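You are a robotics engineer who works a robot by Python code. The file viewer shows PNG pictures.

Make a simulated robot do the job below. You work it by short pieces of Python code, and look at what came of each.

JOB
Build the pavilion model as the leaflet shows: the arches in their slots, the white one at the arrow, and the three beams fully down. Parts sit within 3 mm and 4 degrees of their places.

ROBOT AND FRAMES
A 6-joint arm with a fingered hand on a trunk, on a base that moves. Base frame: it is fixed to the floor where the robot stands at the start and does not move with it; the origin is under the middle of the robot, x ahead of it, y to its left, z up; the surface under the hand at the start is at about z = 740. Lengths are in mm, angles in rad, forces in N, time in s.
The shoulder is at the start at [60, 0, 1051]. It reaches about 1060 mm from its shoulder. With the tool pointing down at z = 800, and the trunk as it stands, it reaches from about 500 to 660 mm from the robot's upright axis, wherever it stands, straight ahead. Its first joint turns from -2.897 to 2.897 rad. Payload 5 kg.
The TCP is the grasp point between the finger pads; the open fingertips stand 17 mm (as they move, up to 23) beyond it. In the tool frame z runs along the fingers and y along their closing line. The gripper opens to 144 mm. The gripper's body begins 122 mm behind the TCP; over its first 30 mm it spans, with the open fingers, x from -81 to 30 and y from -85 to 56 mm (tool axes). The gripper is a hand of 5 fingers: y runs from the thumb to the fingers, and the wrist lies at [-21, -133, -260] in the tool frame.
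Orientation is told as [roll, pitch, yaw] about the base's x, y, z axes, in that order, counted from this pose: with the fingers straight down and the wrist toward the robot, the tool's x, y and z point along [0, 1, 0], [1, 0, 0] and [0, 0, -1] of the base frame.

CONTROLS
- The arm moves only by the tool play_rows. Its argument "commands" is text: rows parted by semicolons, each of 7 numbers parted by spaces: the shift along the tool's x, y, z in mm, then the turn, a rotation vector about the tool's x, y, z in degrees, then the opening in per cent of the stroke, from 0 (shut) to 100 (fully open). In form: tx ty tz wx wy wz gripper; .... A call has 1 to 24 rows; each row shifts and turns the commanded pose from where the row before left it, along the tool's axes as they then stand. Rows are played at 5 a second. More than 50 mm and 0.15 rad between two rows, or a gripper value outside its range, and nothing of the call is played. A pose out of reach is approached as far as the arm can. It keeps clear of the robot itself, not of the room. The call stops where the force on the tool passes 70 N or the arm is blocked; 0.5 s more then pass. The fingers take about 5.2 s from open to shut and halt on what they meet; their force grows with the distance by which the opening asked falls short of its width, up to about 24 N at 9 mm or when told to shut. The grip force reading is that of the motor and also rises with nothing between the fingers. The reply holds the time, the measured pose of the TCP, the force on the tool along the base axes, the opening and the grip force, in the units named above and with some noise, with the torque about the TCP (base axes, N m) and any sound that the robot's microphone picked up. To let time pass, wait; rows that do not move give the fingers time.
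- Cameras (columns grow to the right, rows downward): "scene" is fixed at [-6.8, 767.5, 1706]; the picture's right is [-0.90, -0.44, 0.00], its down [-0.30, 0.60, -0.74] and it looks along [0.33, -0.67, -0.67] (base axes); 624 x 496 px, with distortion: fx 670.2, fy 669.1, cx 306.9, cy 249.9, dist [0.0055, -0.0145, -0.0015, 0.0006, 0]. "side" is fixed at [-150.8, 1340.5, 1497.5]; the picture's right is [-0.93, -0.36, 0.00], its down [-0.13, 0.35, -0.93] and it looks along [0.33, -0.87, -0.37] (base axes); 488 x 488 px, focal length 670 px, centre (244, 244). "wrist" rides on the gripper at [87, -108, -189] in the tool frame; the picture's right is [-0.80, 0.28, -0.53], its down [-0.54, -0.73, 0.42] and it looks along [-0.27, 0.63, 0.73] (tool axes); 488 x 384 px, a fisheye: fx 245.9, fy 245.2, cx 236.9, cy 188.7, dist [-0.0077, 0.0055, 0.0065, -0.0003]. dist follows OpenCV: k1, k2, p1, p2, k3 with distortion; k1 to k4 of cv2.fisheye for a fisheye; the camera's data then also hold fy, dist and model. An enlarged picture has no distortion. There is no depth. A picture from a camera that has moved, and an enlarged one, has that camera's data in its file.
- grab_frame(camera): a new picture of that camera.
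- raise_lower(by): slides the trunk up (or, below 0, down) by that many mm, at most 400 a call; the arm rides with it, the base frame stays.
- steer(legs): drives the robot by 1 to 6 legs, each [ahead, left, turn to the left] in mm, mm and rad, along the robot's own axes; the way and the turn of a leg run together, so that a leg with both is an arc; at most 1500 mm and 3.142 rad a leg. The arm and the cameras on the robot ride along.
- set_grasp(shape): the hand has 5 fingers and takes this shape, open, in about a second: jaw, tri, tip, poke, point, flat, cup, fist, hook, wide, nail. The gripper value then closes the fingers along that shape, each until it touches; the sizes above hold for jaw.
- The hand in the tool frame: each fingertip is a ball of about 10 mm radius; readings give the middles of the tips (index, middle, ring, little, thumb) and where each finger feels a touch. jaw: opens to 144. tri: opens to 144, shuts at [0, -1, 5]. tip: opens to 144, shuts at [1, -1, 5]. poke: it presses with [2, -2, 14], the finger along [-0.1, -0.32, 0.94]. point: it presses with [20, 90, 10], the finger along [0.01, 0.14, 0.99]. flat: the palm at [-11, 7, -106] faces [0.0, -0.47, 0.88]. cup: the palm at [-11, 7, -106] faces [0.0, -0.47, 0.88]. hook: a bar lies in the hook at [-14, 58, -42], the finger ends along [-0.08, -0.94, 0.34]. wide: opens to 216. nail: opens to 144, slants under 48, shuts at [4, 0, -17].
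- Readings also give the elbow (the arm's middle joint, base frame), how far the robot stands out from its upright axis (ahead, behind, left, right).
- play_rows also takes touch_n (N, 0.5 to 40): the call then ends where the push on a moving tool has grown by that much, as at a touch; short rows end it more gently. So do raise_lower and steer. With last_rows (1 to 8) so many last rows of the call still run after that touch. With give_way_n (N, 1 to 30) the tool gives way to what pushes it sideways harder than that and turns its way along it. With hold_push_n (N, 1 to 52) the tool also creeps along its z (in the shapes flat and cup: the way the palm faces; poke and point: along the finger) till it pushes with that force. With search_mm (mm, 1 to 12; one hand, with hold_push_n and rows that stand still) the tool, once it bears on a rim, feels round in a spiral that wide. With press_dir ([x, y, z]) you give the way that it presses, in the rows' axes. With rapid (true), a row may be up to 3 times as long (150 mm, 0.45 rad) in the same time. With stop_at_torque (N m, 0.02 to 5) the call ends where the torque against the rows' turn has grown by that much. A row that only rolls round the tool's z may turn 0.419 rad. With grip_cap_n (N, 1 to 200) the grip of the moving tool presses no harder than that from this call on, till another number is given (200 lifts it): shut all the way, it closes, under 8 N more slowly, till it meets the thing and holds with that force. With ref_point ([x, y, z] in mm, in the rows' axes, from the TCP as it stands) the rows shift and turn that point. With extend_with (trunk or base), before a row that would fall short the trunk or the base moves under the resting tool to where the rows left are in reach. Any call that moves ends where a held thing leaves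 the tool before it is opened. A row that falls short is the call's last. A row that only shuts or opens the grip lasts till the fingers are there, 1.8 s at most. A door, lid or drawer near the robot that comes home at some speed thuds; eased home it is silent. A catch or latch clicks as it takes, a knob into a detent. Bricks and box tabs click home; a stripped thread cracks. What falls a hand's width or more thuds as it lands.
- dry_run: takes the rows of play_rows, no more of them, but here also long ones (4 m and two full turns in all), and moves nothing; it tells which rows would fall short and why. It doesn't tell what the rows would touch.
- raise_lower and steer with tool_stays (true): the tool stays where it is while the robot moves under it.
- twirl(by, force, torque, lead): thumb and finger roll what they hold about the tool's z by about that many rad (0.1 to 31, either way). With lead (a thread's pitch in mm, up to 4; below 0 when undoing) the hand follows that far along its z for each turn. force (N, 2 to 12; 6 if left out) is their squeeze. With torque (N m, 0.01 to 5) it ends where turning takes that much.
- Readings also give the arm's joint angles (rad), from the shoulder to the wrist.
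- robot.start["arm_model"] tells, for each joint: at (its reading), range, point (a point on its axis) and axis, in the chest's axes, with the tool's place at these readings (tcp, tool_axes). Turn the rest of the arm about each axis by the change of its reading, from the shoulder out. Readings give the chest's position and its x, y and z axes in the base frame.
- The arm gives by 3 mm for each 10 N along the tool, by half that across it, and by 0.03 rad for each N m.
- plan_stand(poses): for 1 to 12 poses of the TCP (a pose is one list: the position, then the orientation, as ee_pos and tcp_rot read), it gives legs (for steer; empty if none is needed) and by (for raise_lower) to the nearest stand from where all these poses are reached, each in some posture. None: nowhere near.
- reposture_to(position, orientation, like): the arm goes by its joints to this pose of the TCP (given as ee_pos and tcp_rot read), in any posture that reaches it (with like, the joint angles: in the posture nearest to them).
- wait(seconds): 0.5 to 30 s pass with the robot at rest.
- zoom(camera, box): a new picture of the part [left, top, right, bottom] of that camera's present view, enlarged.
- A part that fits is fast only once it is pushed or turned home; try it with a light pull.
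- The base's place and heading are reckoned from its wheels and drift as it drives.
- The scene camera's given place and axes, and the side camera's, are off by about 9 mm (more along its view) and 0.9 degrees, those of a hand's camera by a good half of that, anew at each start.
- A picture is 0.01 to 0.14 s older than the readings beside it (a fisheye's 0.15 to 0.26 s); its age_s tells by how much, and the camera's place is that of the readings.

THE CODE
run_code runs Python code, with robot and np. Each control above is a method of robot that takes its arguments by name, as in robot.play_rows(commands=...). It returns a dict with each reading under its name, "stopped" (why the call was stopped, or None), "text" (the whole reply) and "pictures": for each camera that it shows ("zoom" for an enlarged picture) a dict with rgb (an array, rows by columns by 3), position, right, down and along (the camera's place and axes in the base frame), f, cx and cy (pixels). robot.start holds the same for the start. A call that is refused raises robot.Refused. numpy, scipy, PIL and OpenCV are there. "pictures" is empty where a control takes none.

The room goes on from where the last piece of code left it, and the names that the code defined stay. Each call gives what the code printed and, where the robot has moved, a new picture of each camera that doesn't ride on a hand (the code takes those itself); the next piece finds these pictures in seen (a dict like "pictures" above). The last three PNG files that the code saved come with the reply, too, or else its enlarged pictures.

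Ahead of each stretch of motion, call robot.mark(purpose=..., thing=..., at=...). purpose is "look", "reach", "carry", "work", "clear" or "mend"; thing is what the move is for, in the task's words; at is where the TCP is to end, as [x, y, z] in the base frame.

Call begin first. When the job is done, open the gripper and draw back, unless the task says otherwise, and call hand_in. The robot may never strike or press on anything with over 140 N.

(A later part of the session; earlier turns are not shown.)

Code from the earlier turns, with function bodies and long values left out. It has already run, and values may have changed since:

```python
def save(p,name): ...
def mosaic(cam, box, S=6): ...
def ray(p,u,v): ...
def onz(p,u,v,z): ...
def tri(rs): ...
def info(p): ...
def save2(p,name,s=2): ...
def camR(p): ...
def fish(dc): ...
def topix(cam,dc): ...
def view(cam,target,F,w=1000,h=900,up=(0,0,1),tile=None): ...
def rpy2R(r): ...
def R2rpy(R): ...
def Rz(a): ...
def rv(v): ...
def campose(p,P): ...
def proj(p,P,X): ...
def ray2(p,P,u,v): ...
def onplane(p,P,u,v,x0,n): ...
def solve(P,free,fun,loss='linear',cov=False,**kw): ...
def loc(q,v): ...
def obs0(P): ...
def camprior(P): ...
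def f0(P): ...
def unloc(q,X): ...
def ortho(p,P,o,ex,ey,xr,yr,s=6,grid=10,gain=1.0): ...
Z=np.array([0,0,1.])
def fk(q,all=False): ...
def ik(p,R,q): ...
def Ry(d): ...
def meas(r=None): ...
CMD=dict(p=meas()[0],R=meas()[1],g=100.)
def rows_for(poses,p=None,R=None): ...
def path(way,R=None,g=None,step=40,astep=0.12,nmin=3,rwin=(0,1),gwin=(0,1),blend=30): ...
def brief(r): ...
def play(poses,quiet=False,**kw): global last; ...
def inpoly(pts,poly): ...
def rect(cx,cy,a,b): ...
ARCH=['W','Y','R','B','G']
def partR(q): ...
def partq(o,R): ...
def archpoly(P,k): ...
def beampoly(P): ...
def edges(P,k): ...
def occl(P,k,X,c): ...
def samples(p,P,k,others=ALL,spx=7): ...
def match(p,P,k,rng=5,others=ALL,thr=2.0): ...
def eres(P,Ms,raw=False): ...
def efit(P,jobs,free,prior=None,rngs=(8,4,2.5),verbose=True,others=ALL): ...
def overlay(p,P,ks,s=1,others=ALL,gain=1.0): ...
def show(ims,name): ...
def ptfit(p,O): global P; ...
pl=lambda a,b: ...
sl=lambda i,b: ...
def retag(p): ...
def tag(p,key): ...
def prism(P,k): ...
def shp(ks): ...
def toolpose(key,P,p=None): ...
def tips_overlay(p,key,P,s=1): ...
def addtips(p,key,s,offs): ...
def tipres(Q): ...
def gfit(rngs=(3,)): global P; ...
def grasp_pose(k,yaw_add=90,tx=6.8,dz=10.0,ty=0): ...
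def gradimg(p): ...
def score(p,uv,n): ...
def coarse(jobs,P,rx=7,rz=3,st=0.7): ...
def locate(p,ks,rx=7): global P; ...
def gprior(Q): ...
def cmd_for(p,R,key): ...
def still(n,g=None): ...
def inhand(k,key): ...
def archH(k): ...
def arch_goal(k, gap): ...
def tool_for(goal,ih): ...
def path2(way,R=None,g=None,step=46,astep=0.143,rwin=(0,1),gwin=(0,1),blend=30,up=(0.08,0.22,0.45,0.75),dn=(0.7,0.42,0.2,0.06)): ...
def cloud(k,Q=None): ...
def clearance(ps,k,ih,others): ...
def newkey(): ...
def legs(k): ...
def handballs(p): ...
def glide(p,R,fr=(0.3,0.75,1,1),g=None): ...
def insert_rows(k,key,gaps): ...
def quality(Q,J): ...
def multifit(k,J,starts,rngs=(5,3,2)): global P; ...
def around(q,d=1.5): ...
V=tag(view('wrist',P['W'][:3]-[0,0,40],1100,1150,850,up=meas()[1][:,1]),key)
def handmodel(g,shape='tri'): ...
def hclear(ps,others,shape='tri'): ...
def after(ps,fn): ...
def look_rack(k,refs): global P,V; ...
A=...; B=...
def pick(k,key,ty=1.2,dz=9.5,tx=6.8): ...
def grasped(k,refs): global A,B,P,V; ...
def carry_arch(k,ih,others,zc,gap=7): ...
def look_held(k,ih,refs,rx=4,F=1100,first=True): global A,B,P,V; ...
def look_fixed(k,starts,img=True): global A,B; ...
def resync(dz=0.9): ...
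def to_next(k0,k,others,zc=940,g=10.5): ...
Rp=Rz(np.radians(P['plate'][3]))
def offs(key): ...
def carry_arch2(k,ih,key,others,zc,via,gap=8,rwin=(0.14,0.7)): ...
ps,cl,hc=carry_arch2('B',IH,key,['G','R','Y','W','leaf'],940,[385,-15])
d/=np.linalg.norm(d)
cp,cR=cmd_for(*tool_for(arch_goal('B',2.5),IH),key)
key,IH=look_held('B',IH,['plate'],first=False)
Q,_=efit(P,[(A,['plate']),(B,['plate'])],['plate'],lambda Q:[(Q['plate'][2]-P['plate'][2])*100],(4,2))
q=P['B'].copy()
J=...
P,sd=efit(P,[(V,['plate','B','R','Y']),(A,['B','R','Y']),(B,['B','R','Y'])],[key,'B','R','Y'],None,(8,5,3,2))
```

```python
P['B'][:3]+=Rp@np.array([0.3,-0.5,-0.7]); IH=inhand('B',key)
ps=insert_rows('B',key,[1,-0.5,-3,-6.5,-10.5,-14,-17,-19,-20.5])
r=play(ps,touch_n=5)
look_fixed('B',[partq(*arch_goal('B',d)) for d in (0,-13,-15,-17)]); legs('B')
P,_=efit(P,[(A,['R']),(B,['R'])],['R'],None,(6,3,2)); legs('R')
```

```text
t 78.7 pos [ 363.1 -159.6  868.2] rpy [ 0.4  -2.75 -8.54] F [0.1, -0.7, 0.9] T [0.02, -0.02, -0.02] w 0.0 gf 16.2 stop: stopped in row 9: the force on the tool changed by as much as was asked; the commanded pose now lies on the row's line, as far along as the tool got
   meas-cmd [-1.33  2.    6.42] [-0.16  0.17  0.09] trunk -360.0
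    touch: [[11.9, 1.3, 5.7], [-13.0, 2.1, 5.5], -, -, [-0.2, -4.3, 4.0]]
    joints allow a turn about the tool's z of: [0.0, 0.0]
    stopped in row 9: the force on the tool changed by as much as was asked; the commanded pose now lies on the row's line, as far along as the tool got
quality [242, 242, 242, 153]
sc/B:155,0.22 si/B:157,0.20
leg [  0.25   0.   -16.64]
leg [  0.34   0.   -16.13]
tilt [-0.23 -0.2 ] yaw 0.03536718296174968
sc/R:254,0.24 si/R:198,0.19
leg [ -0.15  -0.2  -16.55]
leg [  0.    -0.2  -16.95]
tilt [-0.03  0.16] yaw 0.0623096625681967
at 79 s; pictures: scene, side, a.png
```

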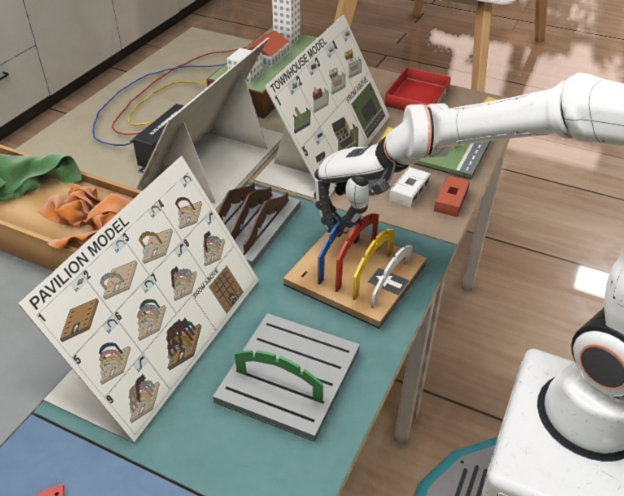

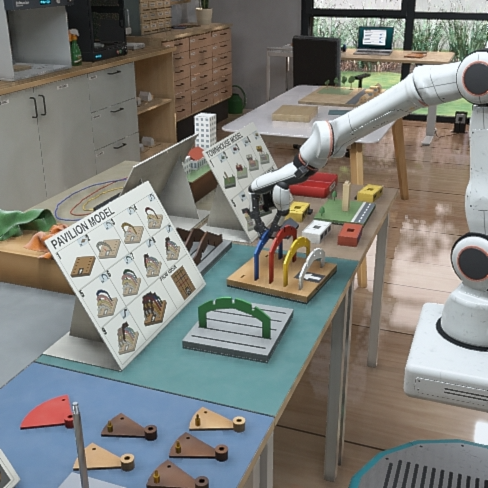

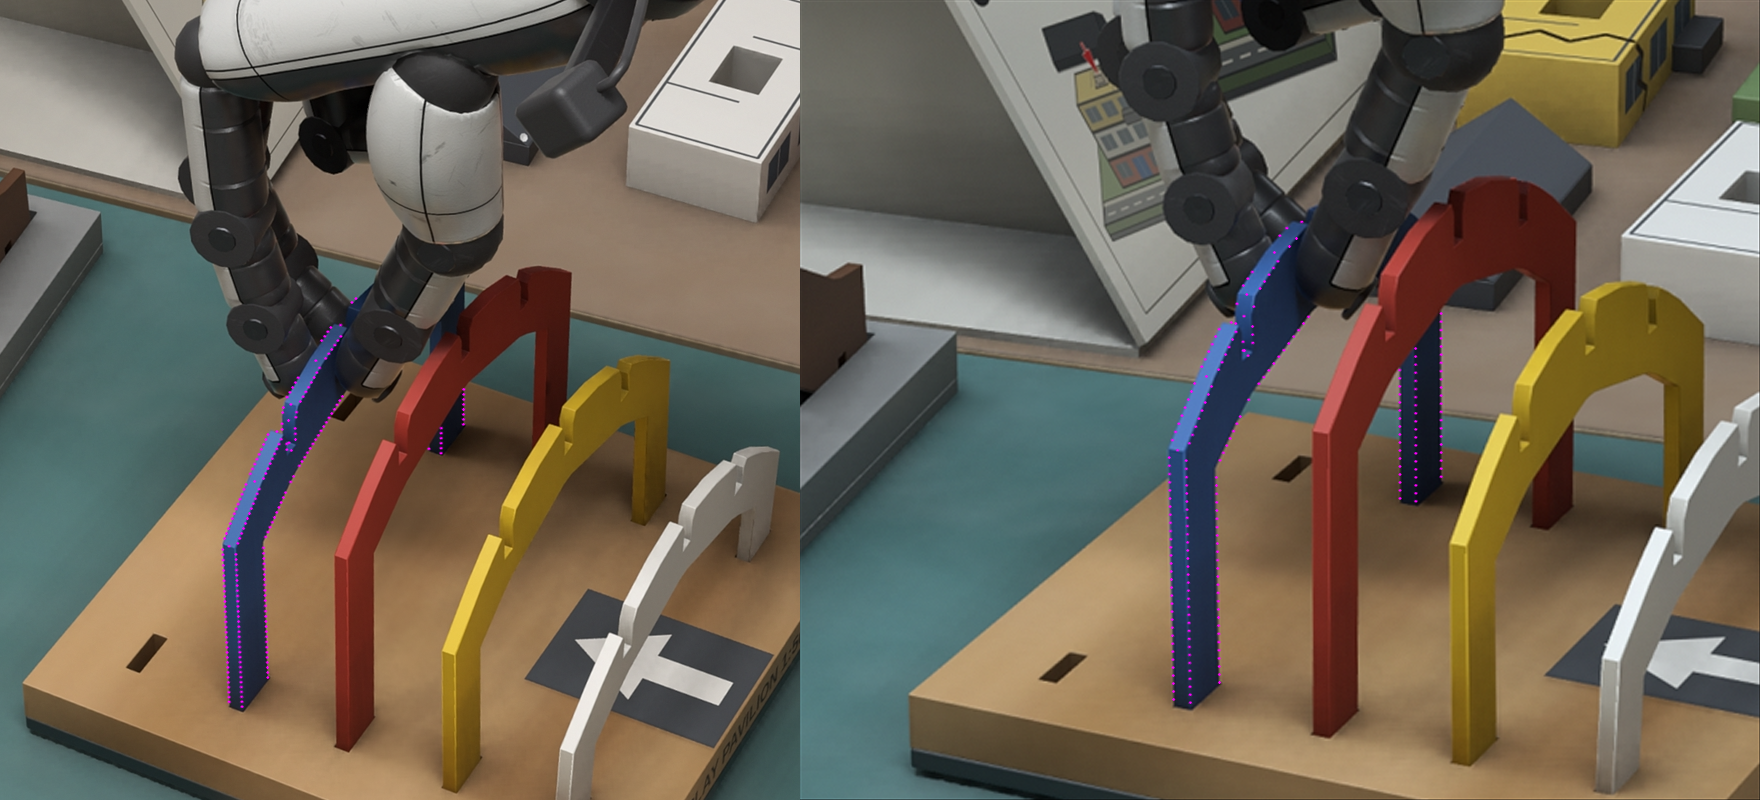

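```python
resync(1.2)
def release_tilt(g,angs,shifts,ups):
    c,R=CMD['p'].copy(),CMD['R'].copy(); piv=c+R@np.array([0,0,5.]); out=[]
    for a,s,u in zip(angs,shifts,ups):
        Rd=rv(R[:,0]*np.radians(a)); out.append((piv+Rd@(c-piv)+R[:,1]*s+Z*u,Rd@R,g))
    return out
robot.mark(purpose='clear',thing='blue arch',at=list(map(float,CMD['p']+[0,0,30])))
r=play(release_tilt(9,[0.3,1.5,4,6.5,7],[0.1,0,-0.3,-0.5,-0.5],[0,0,0,0.5,1.5])); print(r['fingertips'])
assert r['gripper_width']>8
c=CMD['p'].copy(); OFF_R=np.array([-1,1.5,0.5])
gp,gR=grasp_pose('G',ty=0,dz=10.5); gp=gp-OFF_R
ps=path2([[c[0],c[1],945],[gp[0],gp[1]-30,925],gp+[0,0,30]],gR,g=10.5,gwin=(0.3,0.3),rwin=(0.12,0.9),blend=[(45,70),(80,45)]); ps+=ps[-1:]
cl=hclear(ps,['W','Y','R','G','leaf']); print(len(ps),cl,hclear(ps,['B'])[:8])
assert cl[3:].min()>8
robot.mark(purpose='reach',thing='green arch',at=list(map(float,gp)))
r=play(ps)
key=look_rack('G',['rack','G'])
def look_all(ks,img=True):
    global A,B,P
    c=P['plate'][:3]+[0,0,55]
    A=tag(view('scene',c,4000,1000,900),None); B=tag(view('side',c,4000,700,560),None)
    for k in ks:
        q=P[k].copy(); st=[q]
        if k in ARCH:
            for a in (-1.5,0,1.5):
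                o,R=arch_goal(k,-16.7); Rt=R@rv(np.radians([a,0,0])); piv=o-Z*(archH(k)-8); st.append(partq(piv+Rt[:,2]*(archH(k)-8),Rt))
        multifit(k,[(A,[k]),(B,[k])],st)
    for k in ks: print(k,'off',unloc(P['plate'],P[k][:3])-unloc(P['plate'],(arch_goal(k,-16.7) if k in ARCH else beam_goal(k,0))[0]),'yaw',round(P[k][3]-P['plate'][3],2),'tilt',P[k][4:])
    if img: show([overlay(A,P,ks),overlay(B,P,ks,1.4)],'a.png')
look_all(['W','Y','R','B'])
```

```text
t 80.1 pos [ 362.3 -160.5  870.1] rpy [ 0.69  4.3  -8.59] F [-0.5, -0.3, -0.6] T [0.02, 0.0, -0.01] w 12.5 gf 0.0 stop: None
   meas-cmd [-2.24  1.12  1.63] [ 0.13  0.17 -0.04] trunk -360.0
    joints allow a turn about the tool's z of: [0.0, -1.92]
[[12.1, 16.9, 6.1], [-13.1, 17.2, 7.0], [-34.9, -8.0, -82.6], [-51.8, -11.4, -90.9], [0.4, -17.6, 4.2]]
21 [  0.9   3.4   8.8  16.9  32.7  43.5  50.9  57.9  67.5  78.6  91.1 105.5 103.   84.6  67.5  51.1  35.9  22.6  17.3  16.   16. ] [ 2.7  2.1  4.1 18.3 37.5 50.  59.3 68.5]
t 84.6 pos [320.6 168.  875. ] rpy [ 0.17  0.   92.25] F [0.3, -0.1, -0.7] T [0.01, 0.01, 0.0] w 15.0 gf 0.1 stop: None
   meas-cmd [-0.61  0.22  0.1 ] [-0.01  0.17  0.  ] trunk -360.0
    joints allow a turn about the tool's z of: [1.047, -0.698]
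wrk21/rack:745,0.12 wrk21/G:132,0.08
k21 true-meas [ 0.18  0.97 -0.5  -0.29  0.28  0.83]
wrk21/G:133,0.08
part moved [-0.1  -0.01  0.    0.   -0.05  0.  ] true-cmd [-0.43  1.2  -0.4 ] [-0.02  0.19  0.05]
quality [266, 266, 266, 58]
sc/W:182,0.14 si/W:138,0.20
quality [322, 322, 322, 75]
sc/Y:228,0.15 si/Y:171,0.23
quality [270, 68, 49, 45]
sc/R:134,0.11 si/R:198,0.24
quality [265, 265, 113, 42]
sc/B:134,0.14 si/B:187,0.17
W off [-2.06  0.13 -0.19] yaw -90.01 tilt [ 1.8  -0.07]
Y off [1.57 0.04 0.03] yaw -89.93 tilt [-0.97  0.11]
R off [-3.53 -0.64  0.02] yaw -89.95 tilt [1.74 0.13]
B off [3.14 0.5  0.22] yaw -89.92 tilt [-1.84  0.13]
at 85 s; pictures: scene, side, a.png
```

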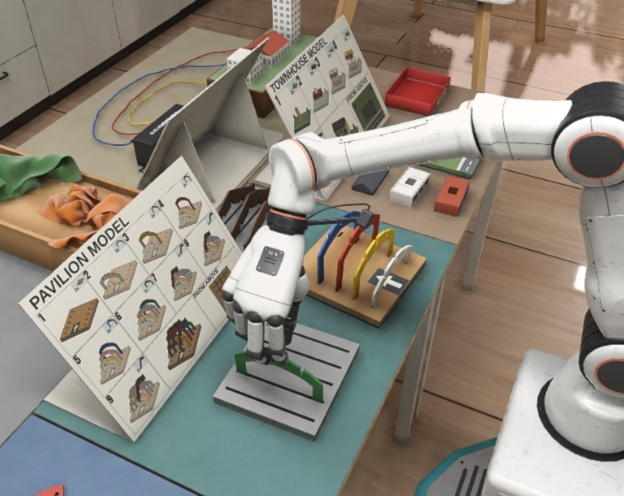

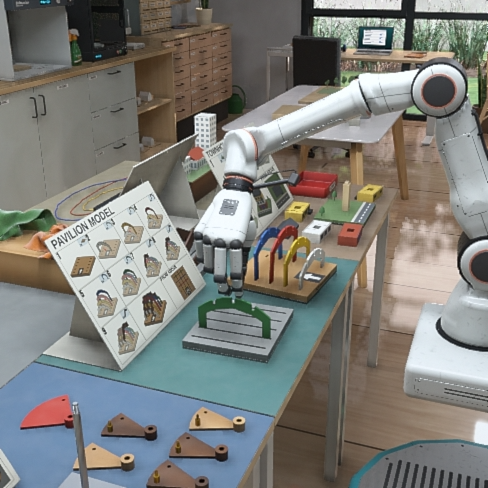

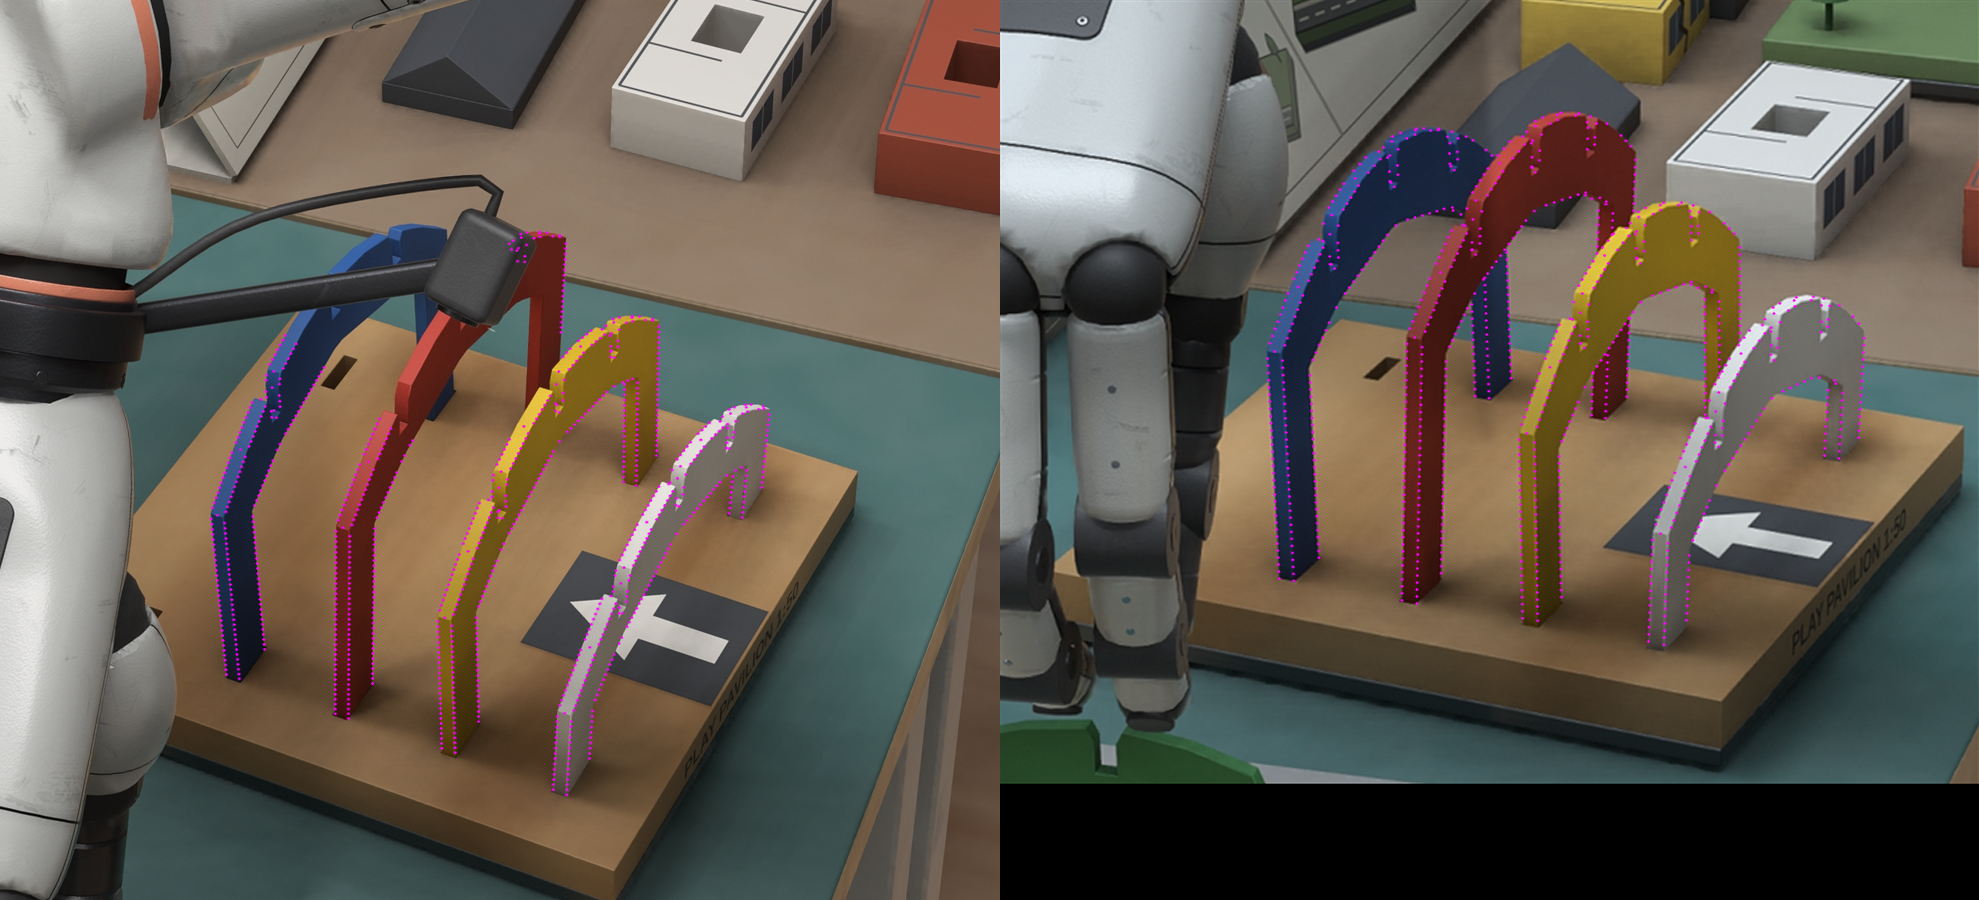

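```python
r=pick('G',key,ty=-0.3,dz=10.3,tx=7.2)
key,IH=grasped('G',['rack'])
ps,cl,hc=carry_arch2('G',IH,key,['B','R','Y','W','leaf'],915,[412,5],gap=7,rwin=(0.13,0.62))
assert cl.min()>20 and hc.min()>2 and r['gripper_force']>10
robot.mark(purpose='carry',thing='green arch',at=list(map(float,ps[-1][0]-[0,0,24])))
r=play(ps)
key,IH=look_held('G',(IH[0],rv(np.radians([0.6,0,0]))@IH[1]),['plate','R']); legs('G')
```

```text
t 87.9 pos [318.4 168.  846.4] rpy [ 0.17  0.   92.25] F [-0.5, -0.9, 0.9] T [0.02, -0.02, -0.03] w 1.3 gf 16.6 stop: None
   meas-cmd [-1.74  0.24  0.8 ] [-0.03  0.36  0.05] trunk -360.0
    mean force: [0.4, 0.36, -0.16]
    touch: [[14.0, 2.0, 5.5], [-13.4, 2.6, 4.4], -, -, [0.1, -3.3, 3.9]]
    joints allow a turn about the tool's z of: [1.047, -0.698]
wrk22/rack:759,0.13
k22 true-meas [-0.    0.68 -0.72  1.6   0.23 -0.29]
wrk22/G:123,0.21
part moved [ 0.36 -0.65  0.16  0.22  0.45  0.09] in hand [-8.9  -1.13 10.59]
24 [80 80 82 89 96 95 93 92 91 91 83 65 49 36 27 23 23 28 31 32 33 33 33 33] [177.  179.6 186.5 198.8 207.8 197.3 184.8 172.9 161.8 151.3 140.6 129.7 117.6 105.5  93.7  80.7  55.6  37.   23.   14.1   9.9   8.6   8.6   8.6] [ 0  0  2 23 44 51 54 53 53 53 53 53 51 50 50 50 50 48 36 19 10  7  7  7]
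t 92.8 pos [ 402.8 -162.7  871.8] rpy [-0.17 -1.83 -6.3 ] F [0.1, 0.3, -0.3] T [0.0, -0.01, 0.01] w 0.5 gf 16.2 stop: None
   meas-cmd [-1.92  0.04 -0.32] [-0.2   0.24  0.21] trunk -360.0
    mean force: [0.18, -0.21, -0.68]
    touch: [[13.0, 0.7, 4.6], [-13.3, 1.7, 5.2], -, -, [-0.3, -3.4, 3.9]]
    joints allow a turn about the tool's z of: [0.0, -1.92]
wrk23/plate:202,0.17 wrk23/R:374,0.25
k23 true-meas [ 1.73 -0.09 -0.19  3.42  0.76 -0.4 ]
quality [242, 239, 224, 216, 216, 83]
wrk23/G:177,0.34 sc/G:129,0.53 si/G:128,0.39
in hand [-9.21 -1.06 11.83] change [-0.31  0.07  1.23] [ 1.15  0.48 -1.31] true-cmd [-0.19 -0.06 -0.52] [0.   0.28 0.19]
leg [-2.8   1.18  5.77]
leg [1.03 1.24 4.68]
tilt [-1.48  0.43] yaw 1.5114550997422782
at 93 s; pictures: scene, side, a.png
```

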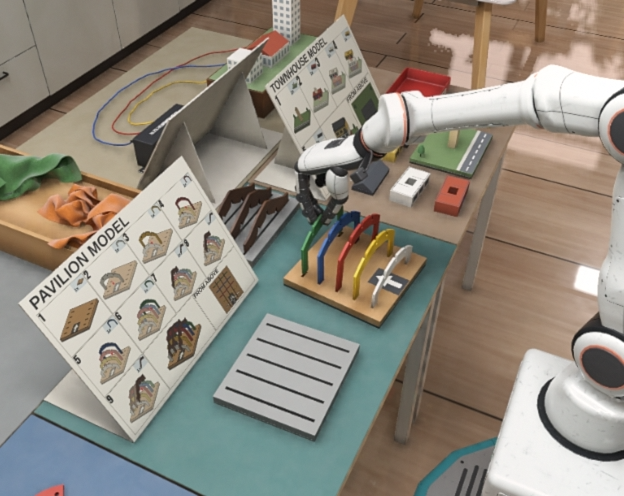

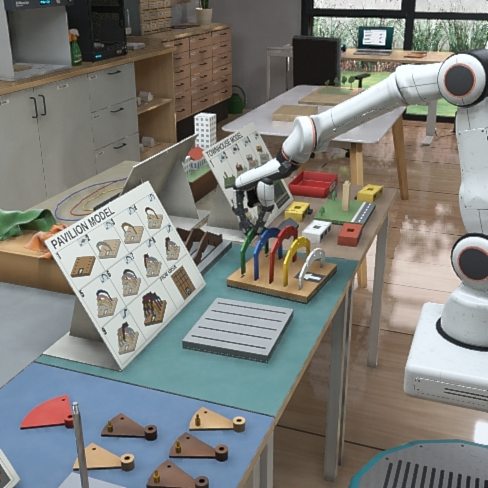

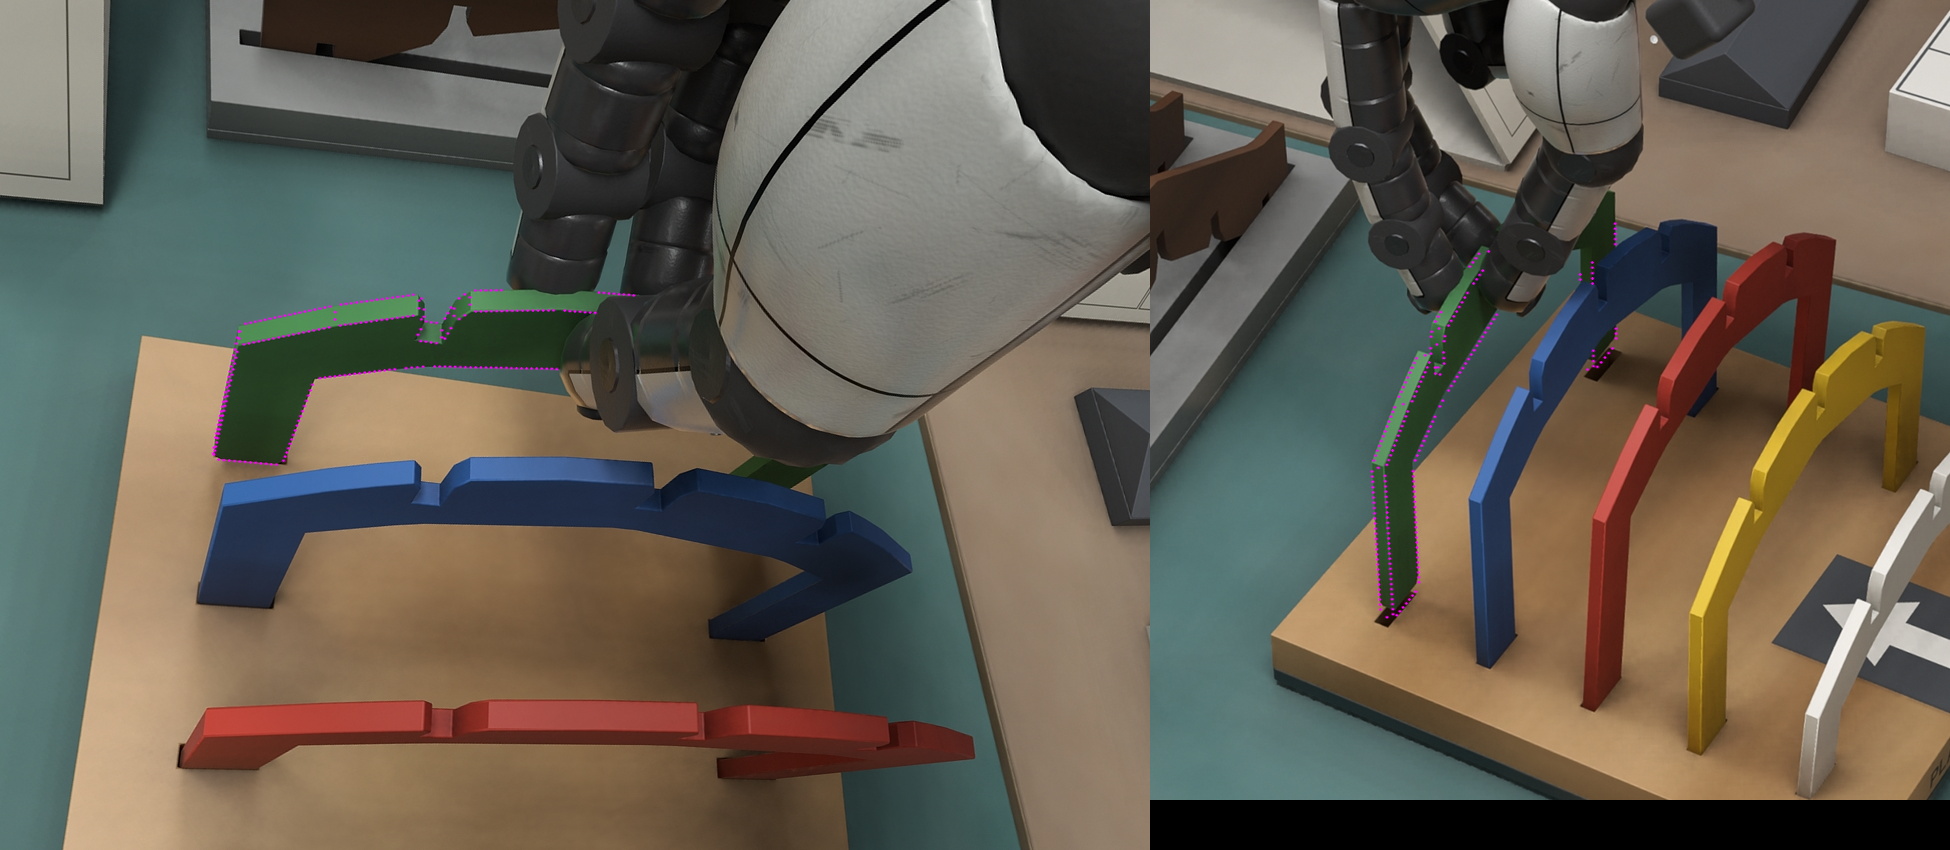

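```python
def softfit(k,key,refs):
    global P
    A['key']=B['key']='dAB'; P['dAB']=np.zeros(6); q=P[k].copy(); res=[]
    d=q[:3]-V['position']; d/=np.linalg.norm(d); J=[(V,[k]),(A,[k]),(B,[k])]
    for t,dz in [(0,0),(-2,0),(2,0),(0,1.5),(0,-1.5)]:
        Q=dict(P); Q[k]=q+np.r_[d*t,0,0,0]; Q['dAB']=np.array([0,0,dz,0,0,0.])
        Q,_=efit(Q,J,[k,'dAB'],lambda Z_:Z_['dAB']/[.6,.6,.6,.01,.01,.01],(5,3,2),verbose=False); res.append((quality(Q,J),Q))
    res.sort(key=lambda a:-a[0]); P,_=efit(res[0][1],J,[k,'dAB'],lambda Z_:Z_['dAB']/[.6,.6,.6,.01,.01,.01],(2,))
    A.pop('key');B.pop('key'); sh=-P['dAB'][:3]; ih=inhand(k,key)
    print([round(a[0]) for a in res],'later shift',sh,'in hand',ih[0])
    P[k][:3]+=0.6*sh; P[key][:3]+=0.6*sh
    return ih
IH=softfit('G',key,None); legs('G')
cp,cR=cmd_for(*tool_for(arch_goal('G',2.5),IH),key)
r=play(glide(cp,cR,(0.3,0.75,1,1,1)))
key,IH=look_held('G',IH,['plate','R'],first=False); IH=softfit('G',key,None); legs('G')
```

```text
wrk23/G:183,0.21 scdAB/G:154,0.18 sidAB/G:139,0.19
[370, 369, 369, 369, 368] later shift [ 0.77 -0.07  0.33] in hand [-8.84 -1.95  9.88]
leg [-3.06  1.19  7.57]
leg [0.81 1.25 7.09]
tilt [-1.32  0.19] yaw 1.5194514901699279
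t 93.9 pos [ 402.1 -164.   867.7] rpy [-0.11 -2.92 -8.08] F [0.5, 1.3, -0.3] T [-0.01, -0.04, -0.01] w 0.5 gf 15.9 stop: None
   meas-cmd [-1.56 -0.38  0.38] [ 0.05  0.45 -0.05] trunk -360.0
    mean force: [0.18, -0.17, -0.2]
    touch: [[13.1, 1.1, 4.4], [-12.9, 1.8, 4.6], -, -, [-0.6, -3.4, 3.9]]
    joints allow a turn about the tool's z of: [0.0, 0.0]
wrk24/plate:203,0.13 wrk24/R:390,0.23
k24 true-meas [ 2.15 -0.    0.02  0.87 -4.51  7.17]
quality [308]
wrk24/G:183,0.46 sc/G:154,0.34 si/G:146,0.40
in hand [-8.67 -2.6   9.09] change [ 0.17 -0.65 -0.79] [-0.04 -0.18  0.33] true-cmd [ 0.59 -0.38  0.39] [0.1  0.19 0.36]
wrk24/G:180,0.38 scdAB/G:151,0.17 sidAB/G:146,0.23
[342, 341, 341, 340, 339] later shift [-0.17 -0.28 -0.19] in hand [-8.86 -2.17  9.87]
leg [ 0.32 -0.39  3.12]
leg [-0.08 -0.39  3.05]
tilt [0.02 0.03] yaw -0.15521953010161837
at 94 s; pictures: scene, side, a.png
```

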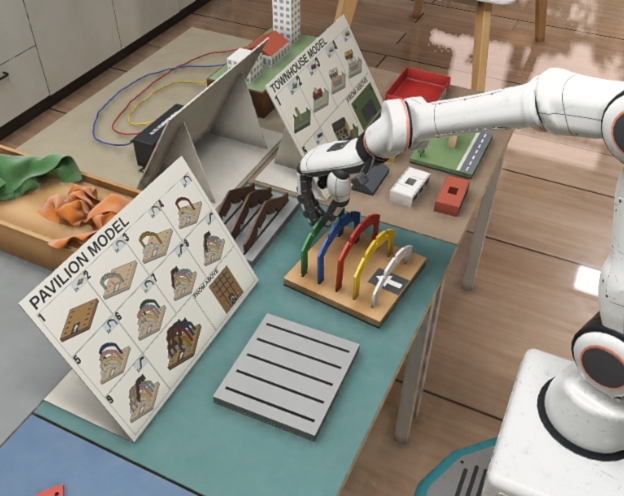

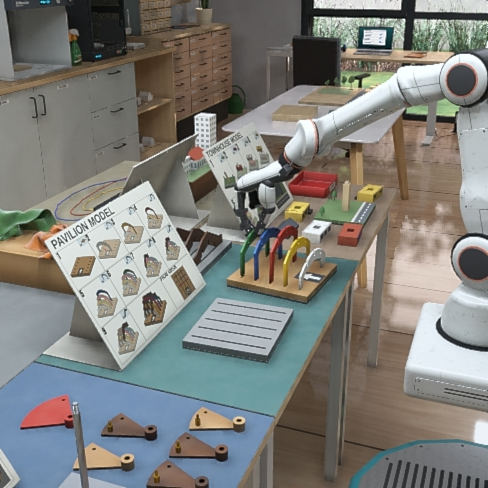

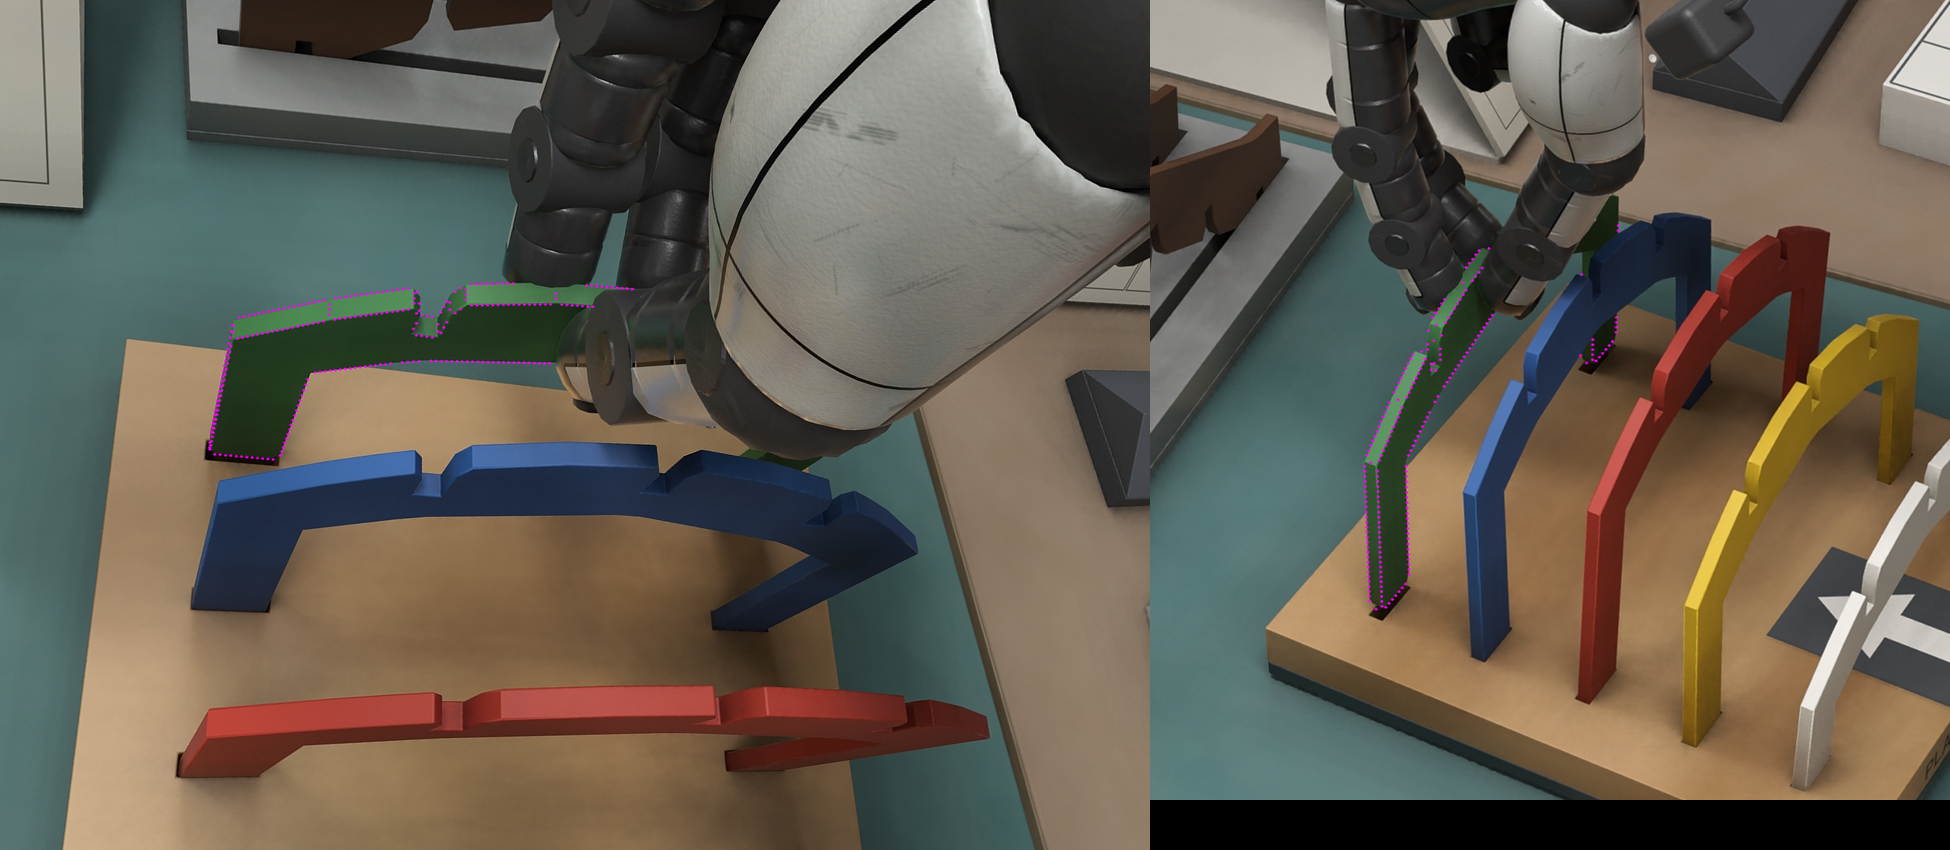

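```python
ps=insert_rows('G',key,[1.8,0,-2.5,-6,-9.5,-12.5,-15,-17,-18.5,-20])
r=play(ps,touch_n=5)
look_fixed('G',[partq(*arch_goal('G',d)) for d in (0,-9,-13,-15,-17)]); legs('G')
look_all(['B','G'])
```

```text
t 96.6 pos [ 402.9 -163.2  848.2] rpy [-0.17 -2.81 -8.02] F [0.6, 0.2, 0.1] T [-0.03, 0.04, -0.01] w 0.9 gf 16.3 stop: stopped in row 10: the force on the tool changed by as much as was asked; the commanded pose now lies on the row's line, as far along as the tool got
   meas-cmd [-0.7  -0.02  3.96] [ 0.03  0.55 -0.15] trunk -360.0
    touch: [[11.9, 1.2, 5.1], [-13.3, 1.6, 5.4], -, -, [0.3, -3.1, 4.3]]
    joints allow a turn about the tool's z of: [0.0, 0.0]
    stopped in row 10: the force on the tool changed by as much as was asked; the commanded pose now lies on the row's line, as far along as the tool got
quality [196, 196, 196, 112, 110]
sc/G:119,0.18 si/G:123,0.20
leg [  0.36  -0.5  -17.03]
leg [  0.44  -0.5  -16.85]
tilt [-0.28 -0.07] yaw 0.031349780303202124
quality [300, 300, 56, 50]
sc/B:211,0.16 si/B:182,0.28
quality [205, 205, 205, 204]
sc/G:119,0.19 si/G:126,0.19
B off [-1.8   0.33  0.14] yaw -89.94 tilt [0.89 0.11]
G off [0.49 0.37 0.41] yaw -89.9 tilt [-0.34  0.05]
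at 97 s; pictures: scene, side, a.png
```

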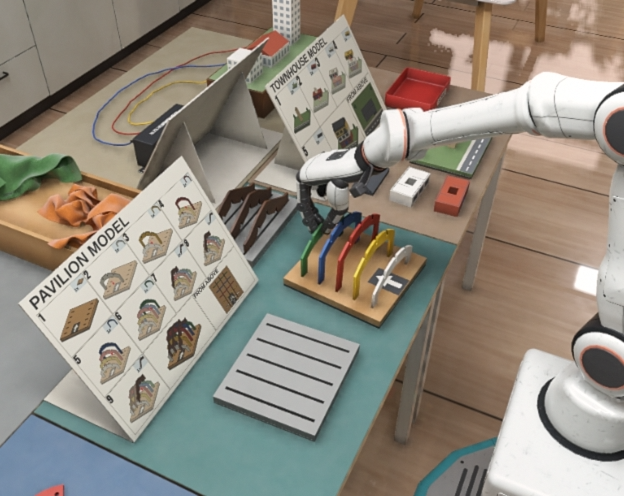

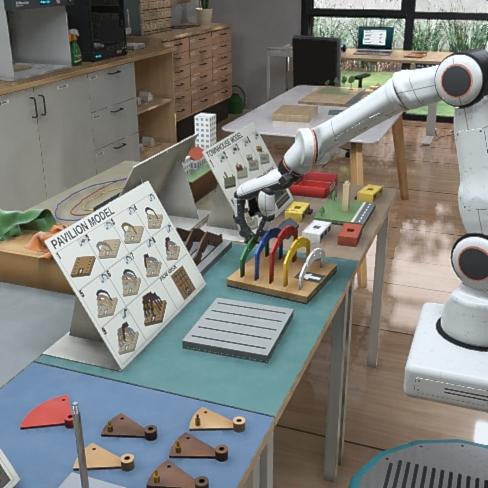

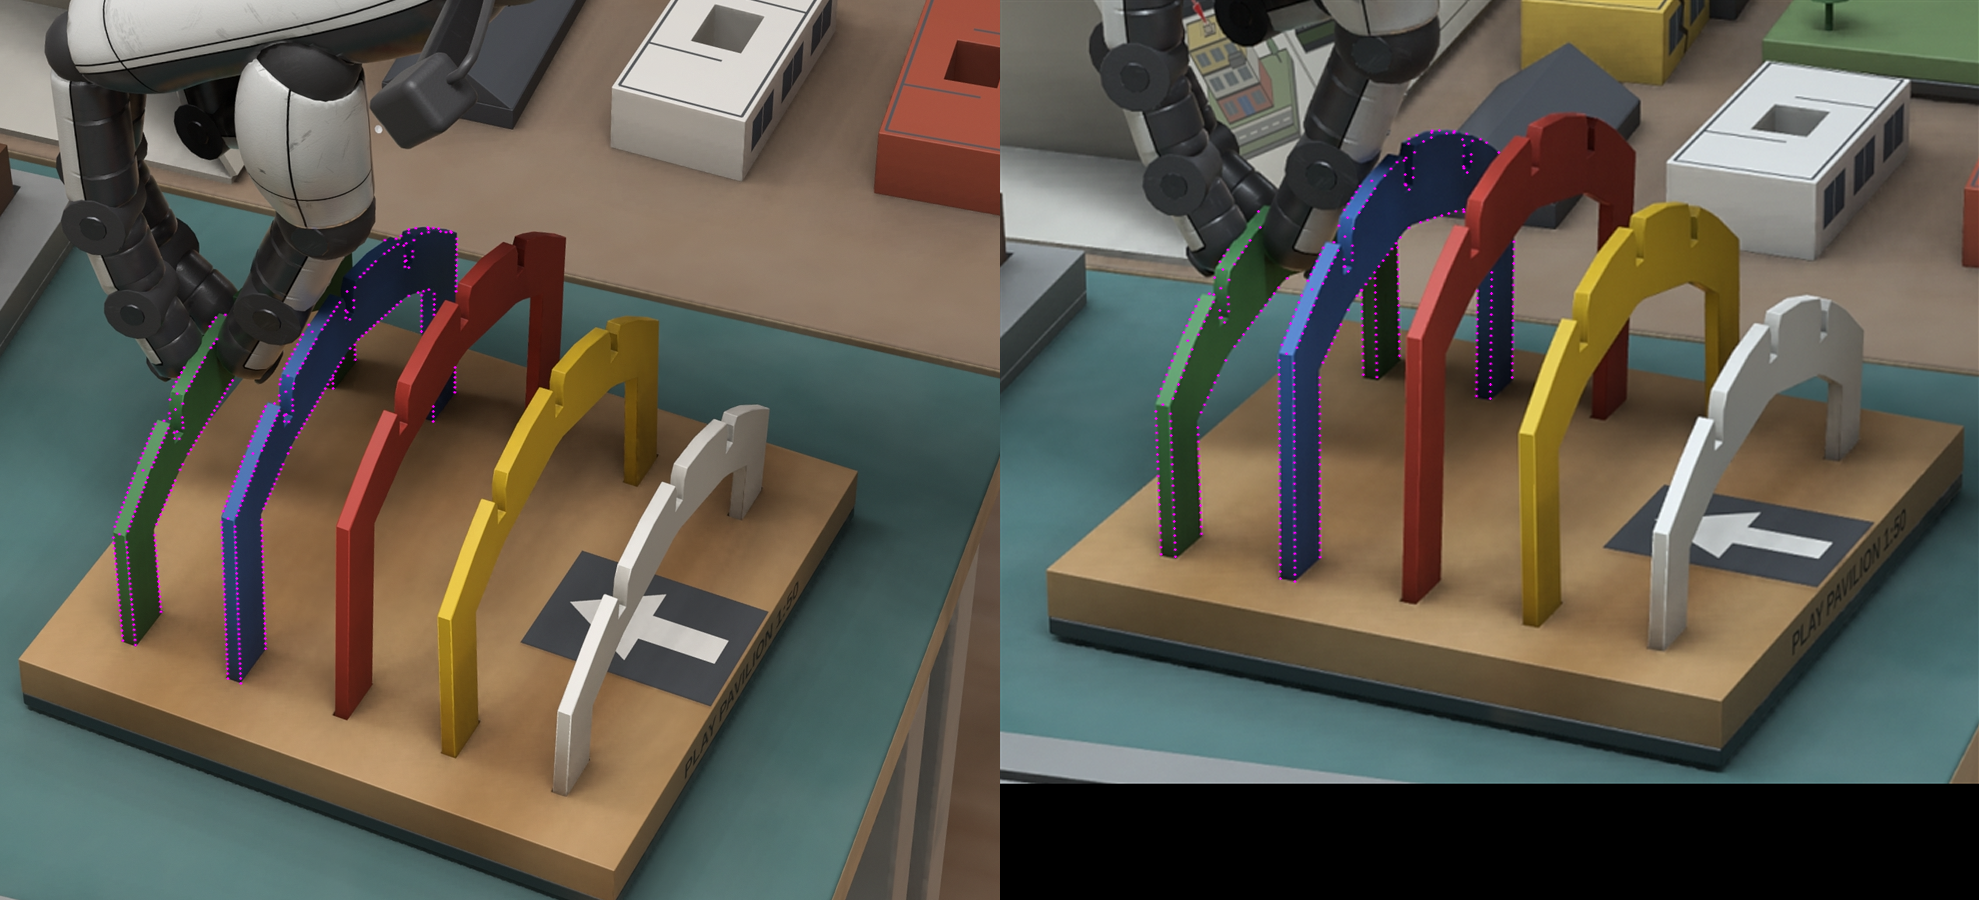

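```python
TA=view('scene',[560,-330,880],2500,900,900); TB=view('side',[560,-330,880],3500,900,900)
show([TA['rgb'],TB['rgb']],'a.png')
g=robot.grab_frame(camera='wrist')['pictures']['wrist']; save2(g,'c.png')
```

```text
at 97 s; pictures: a.png, c.png
```

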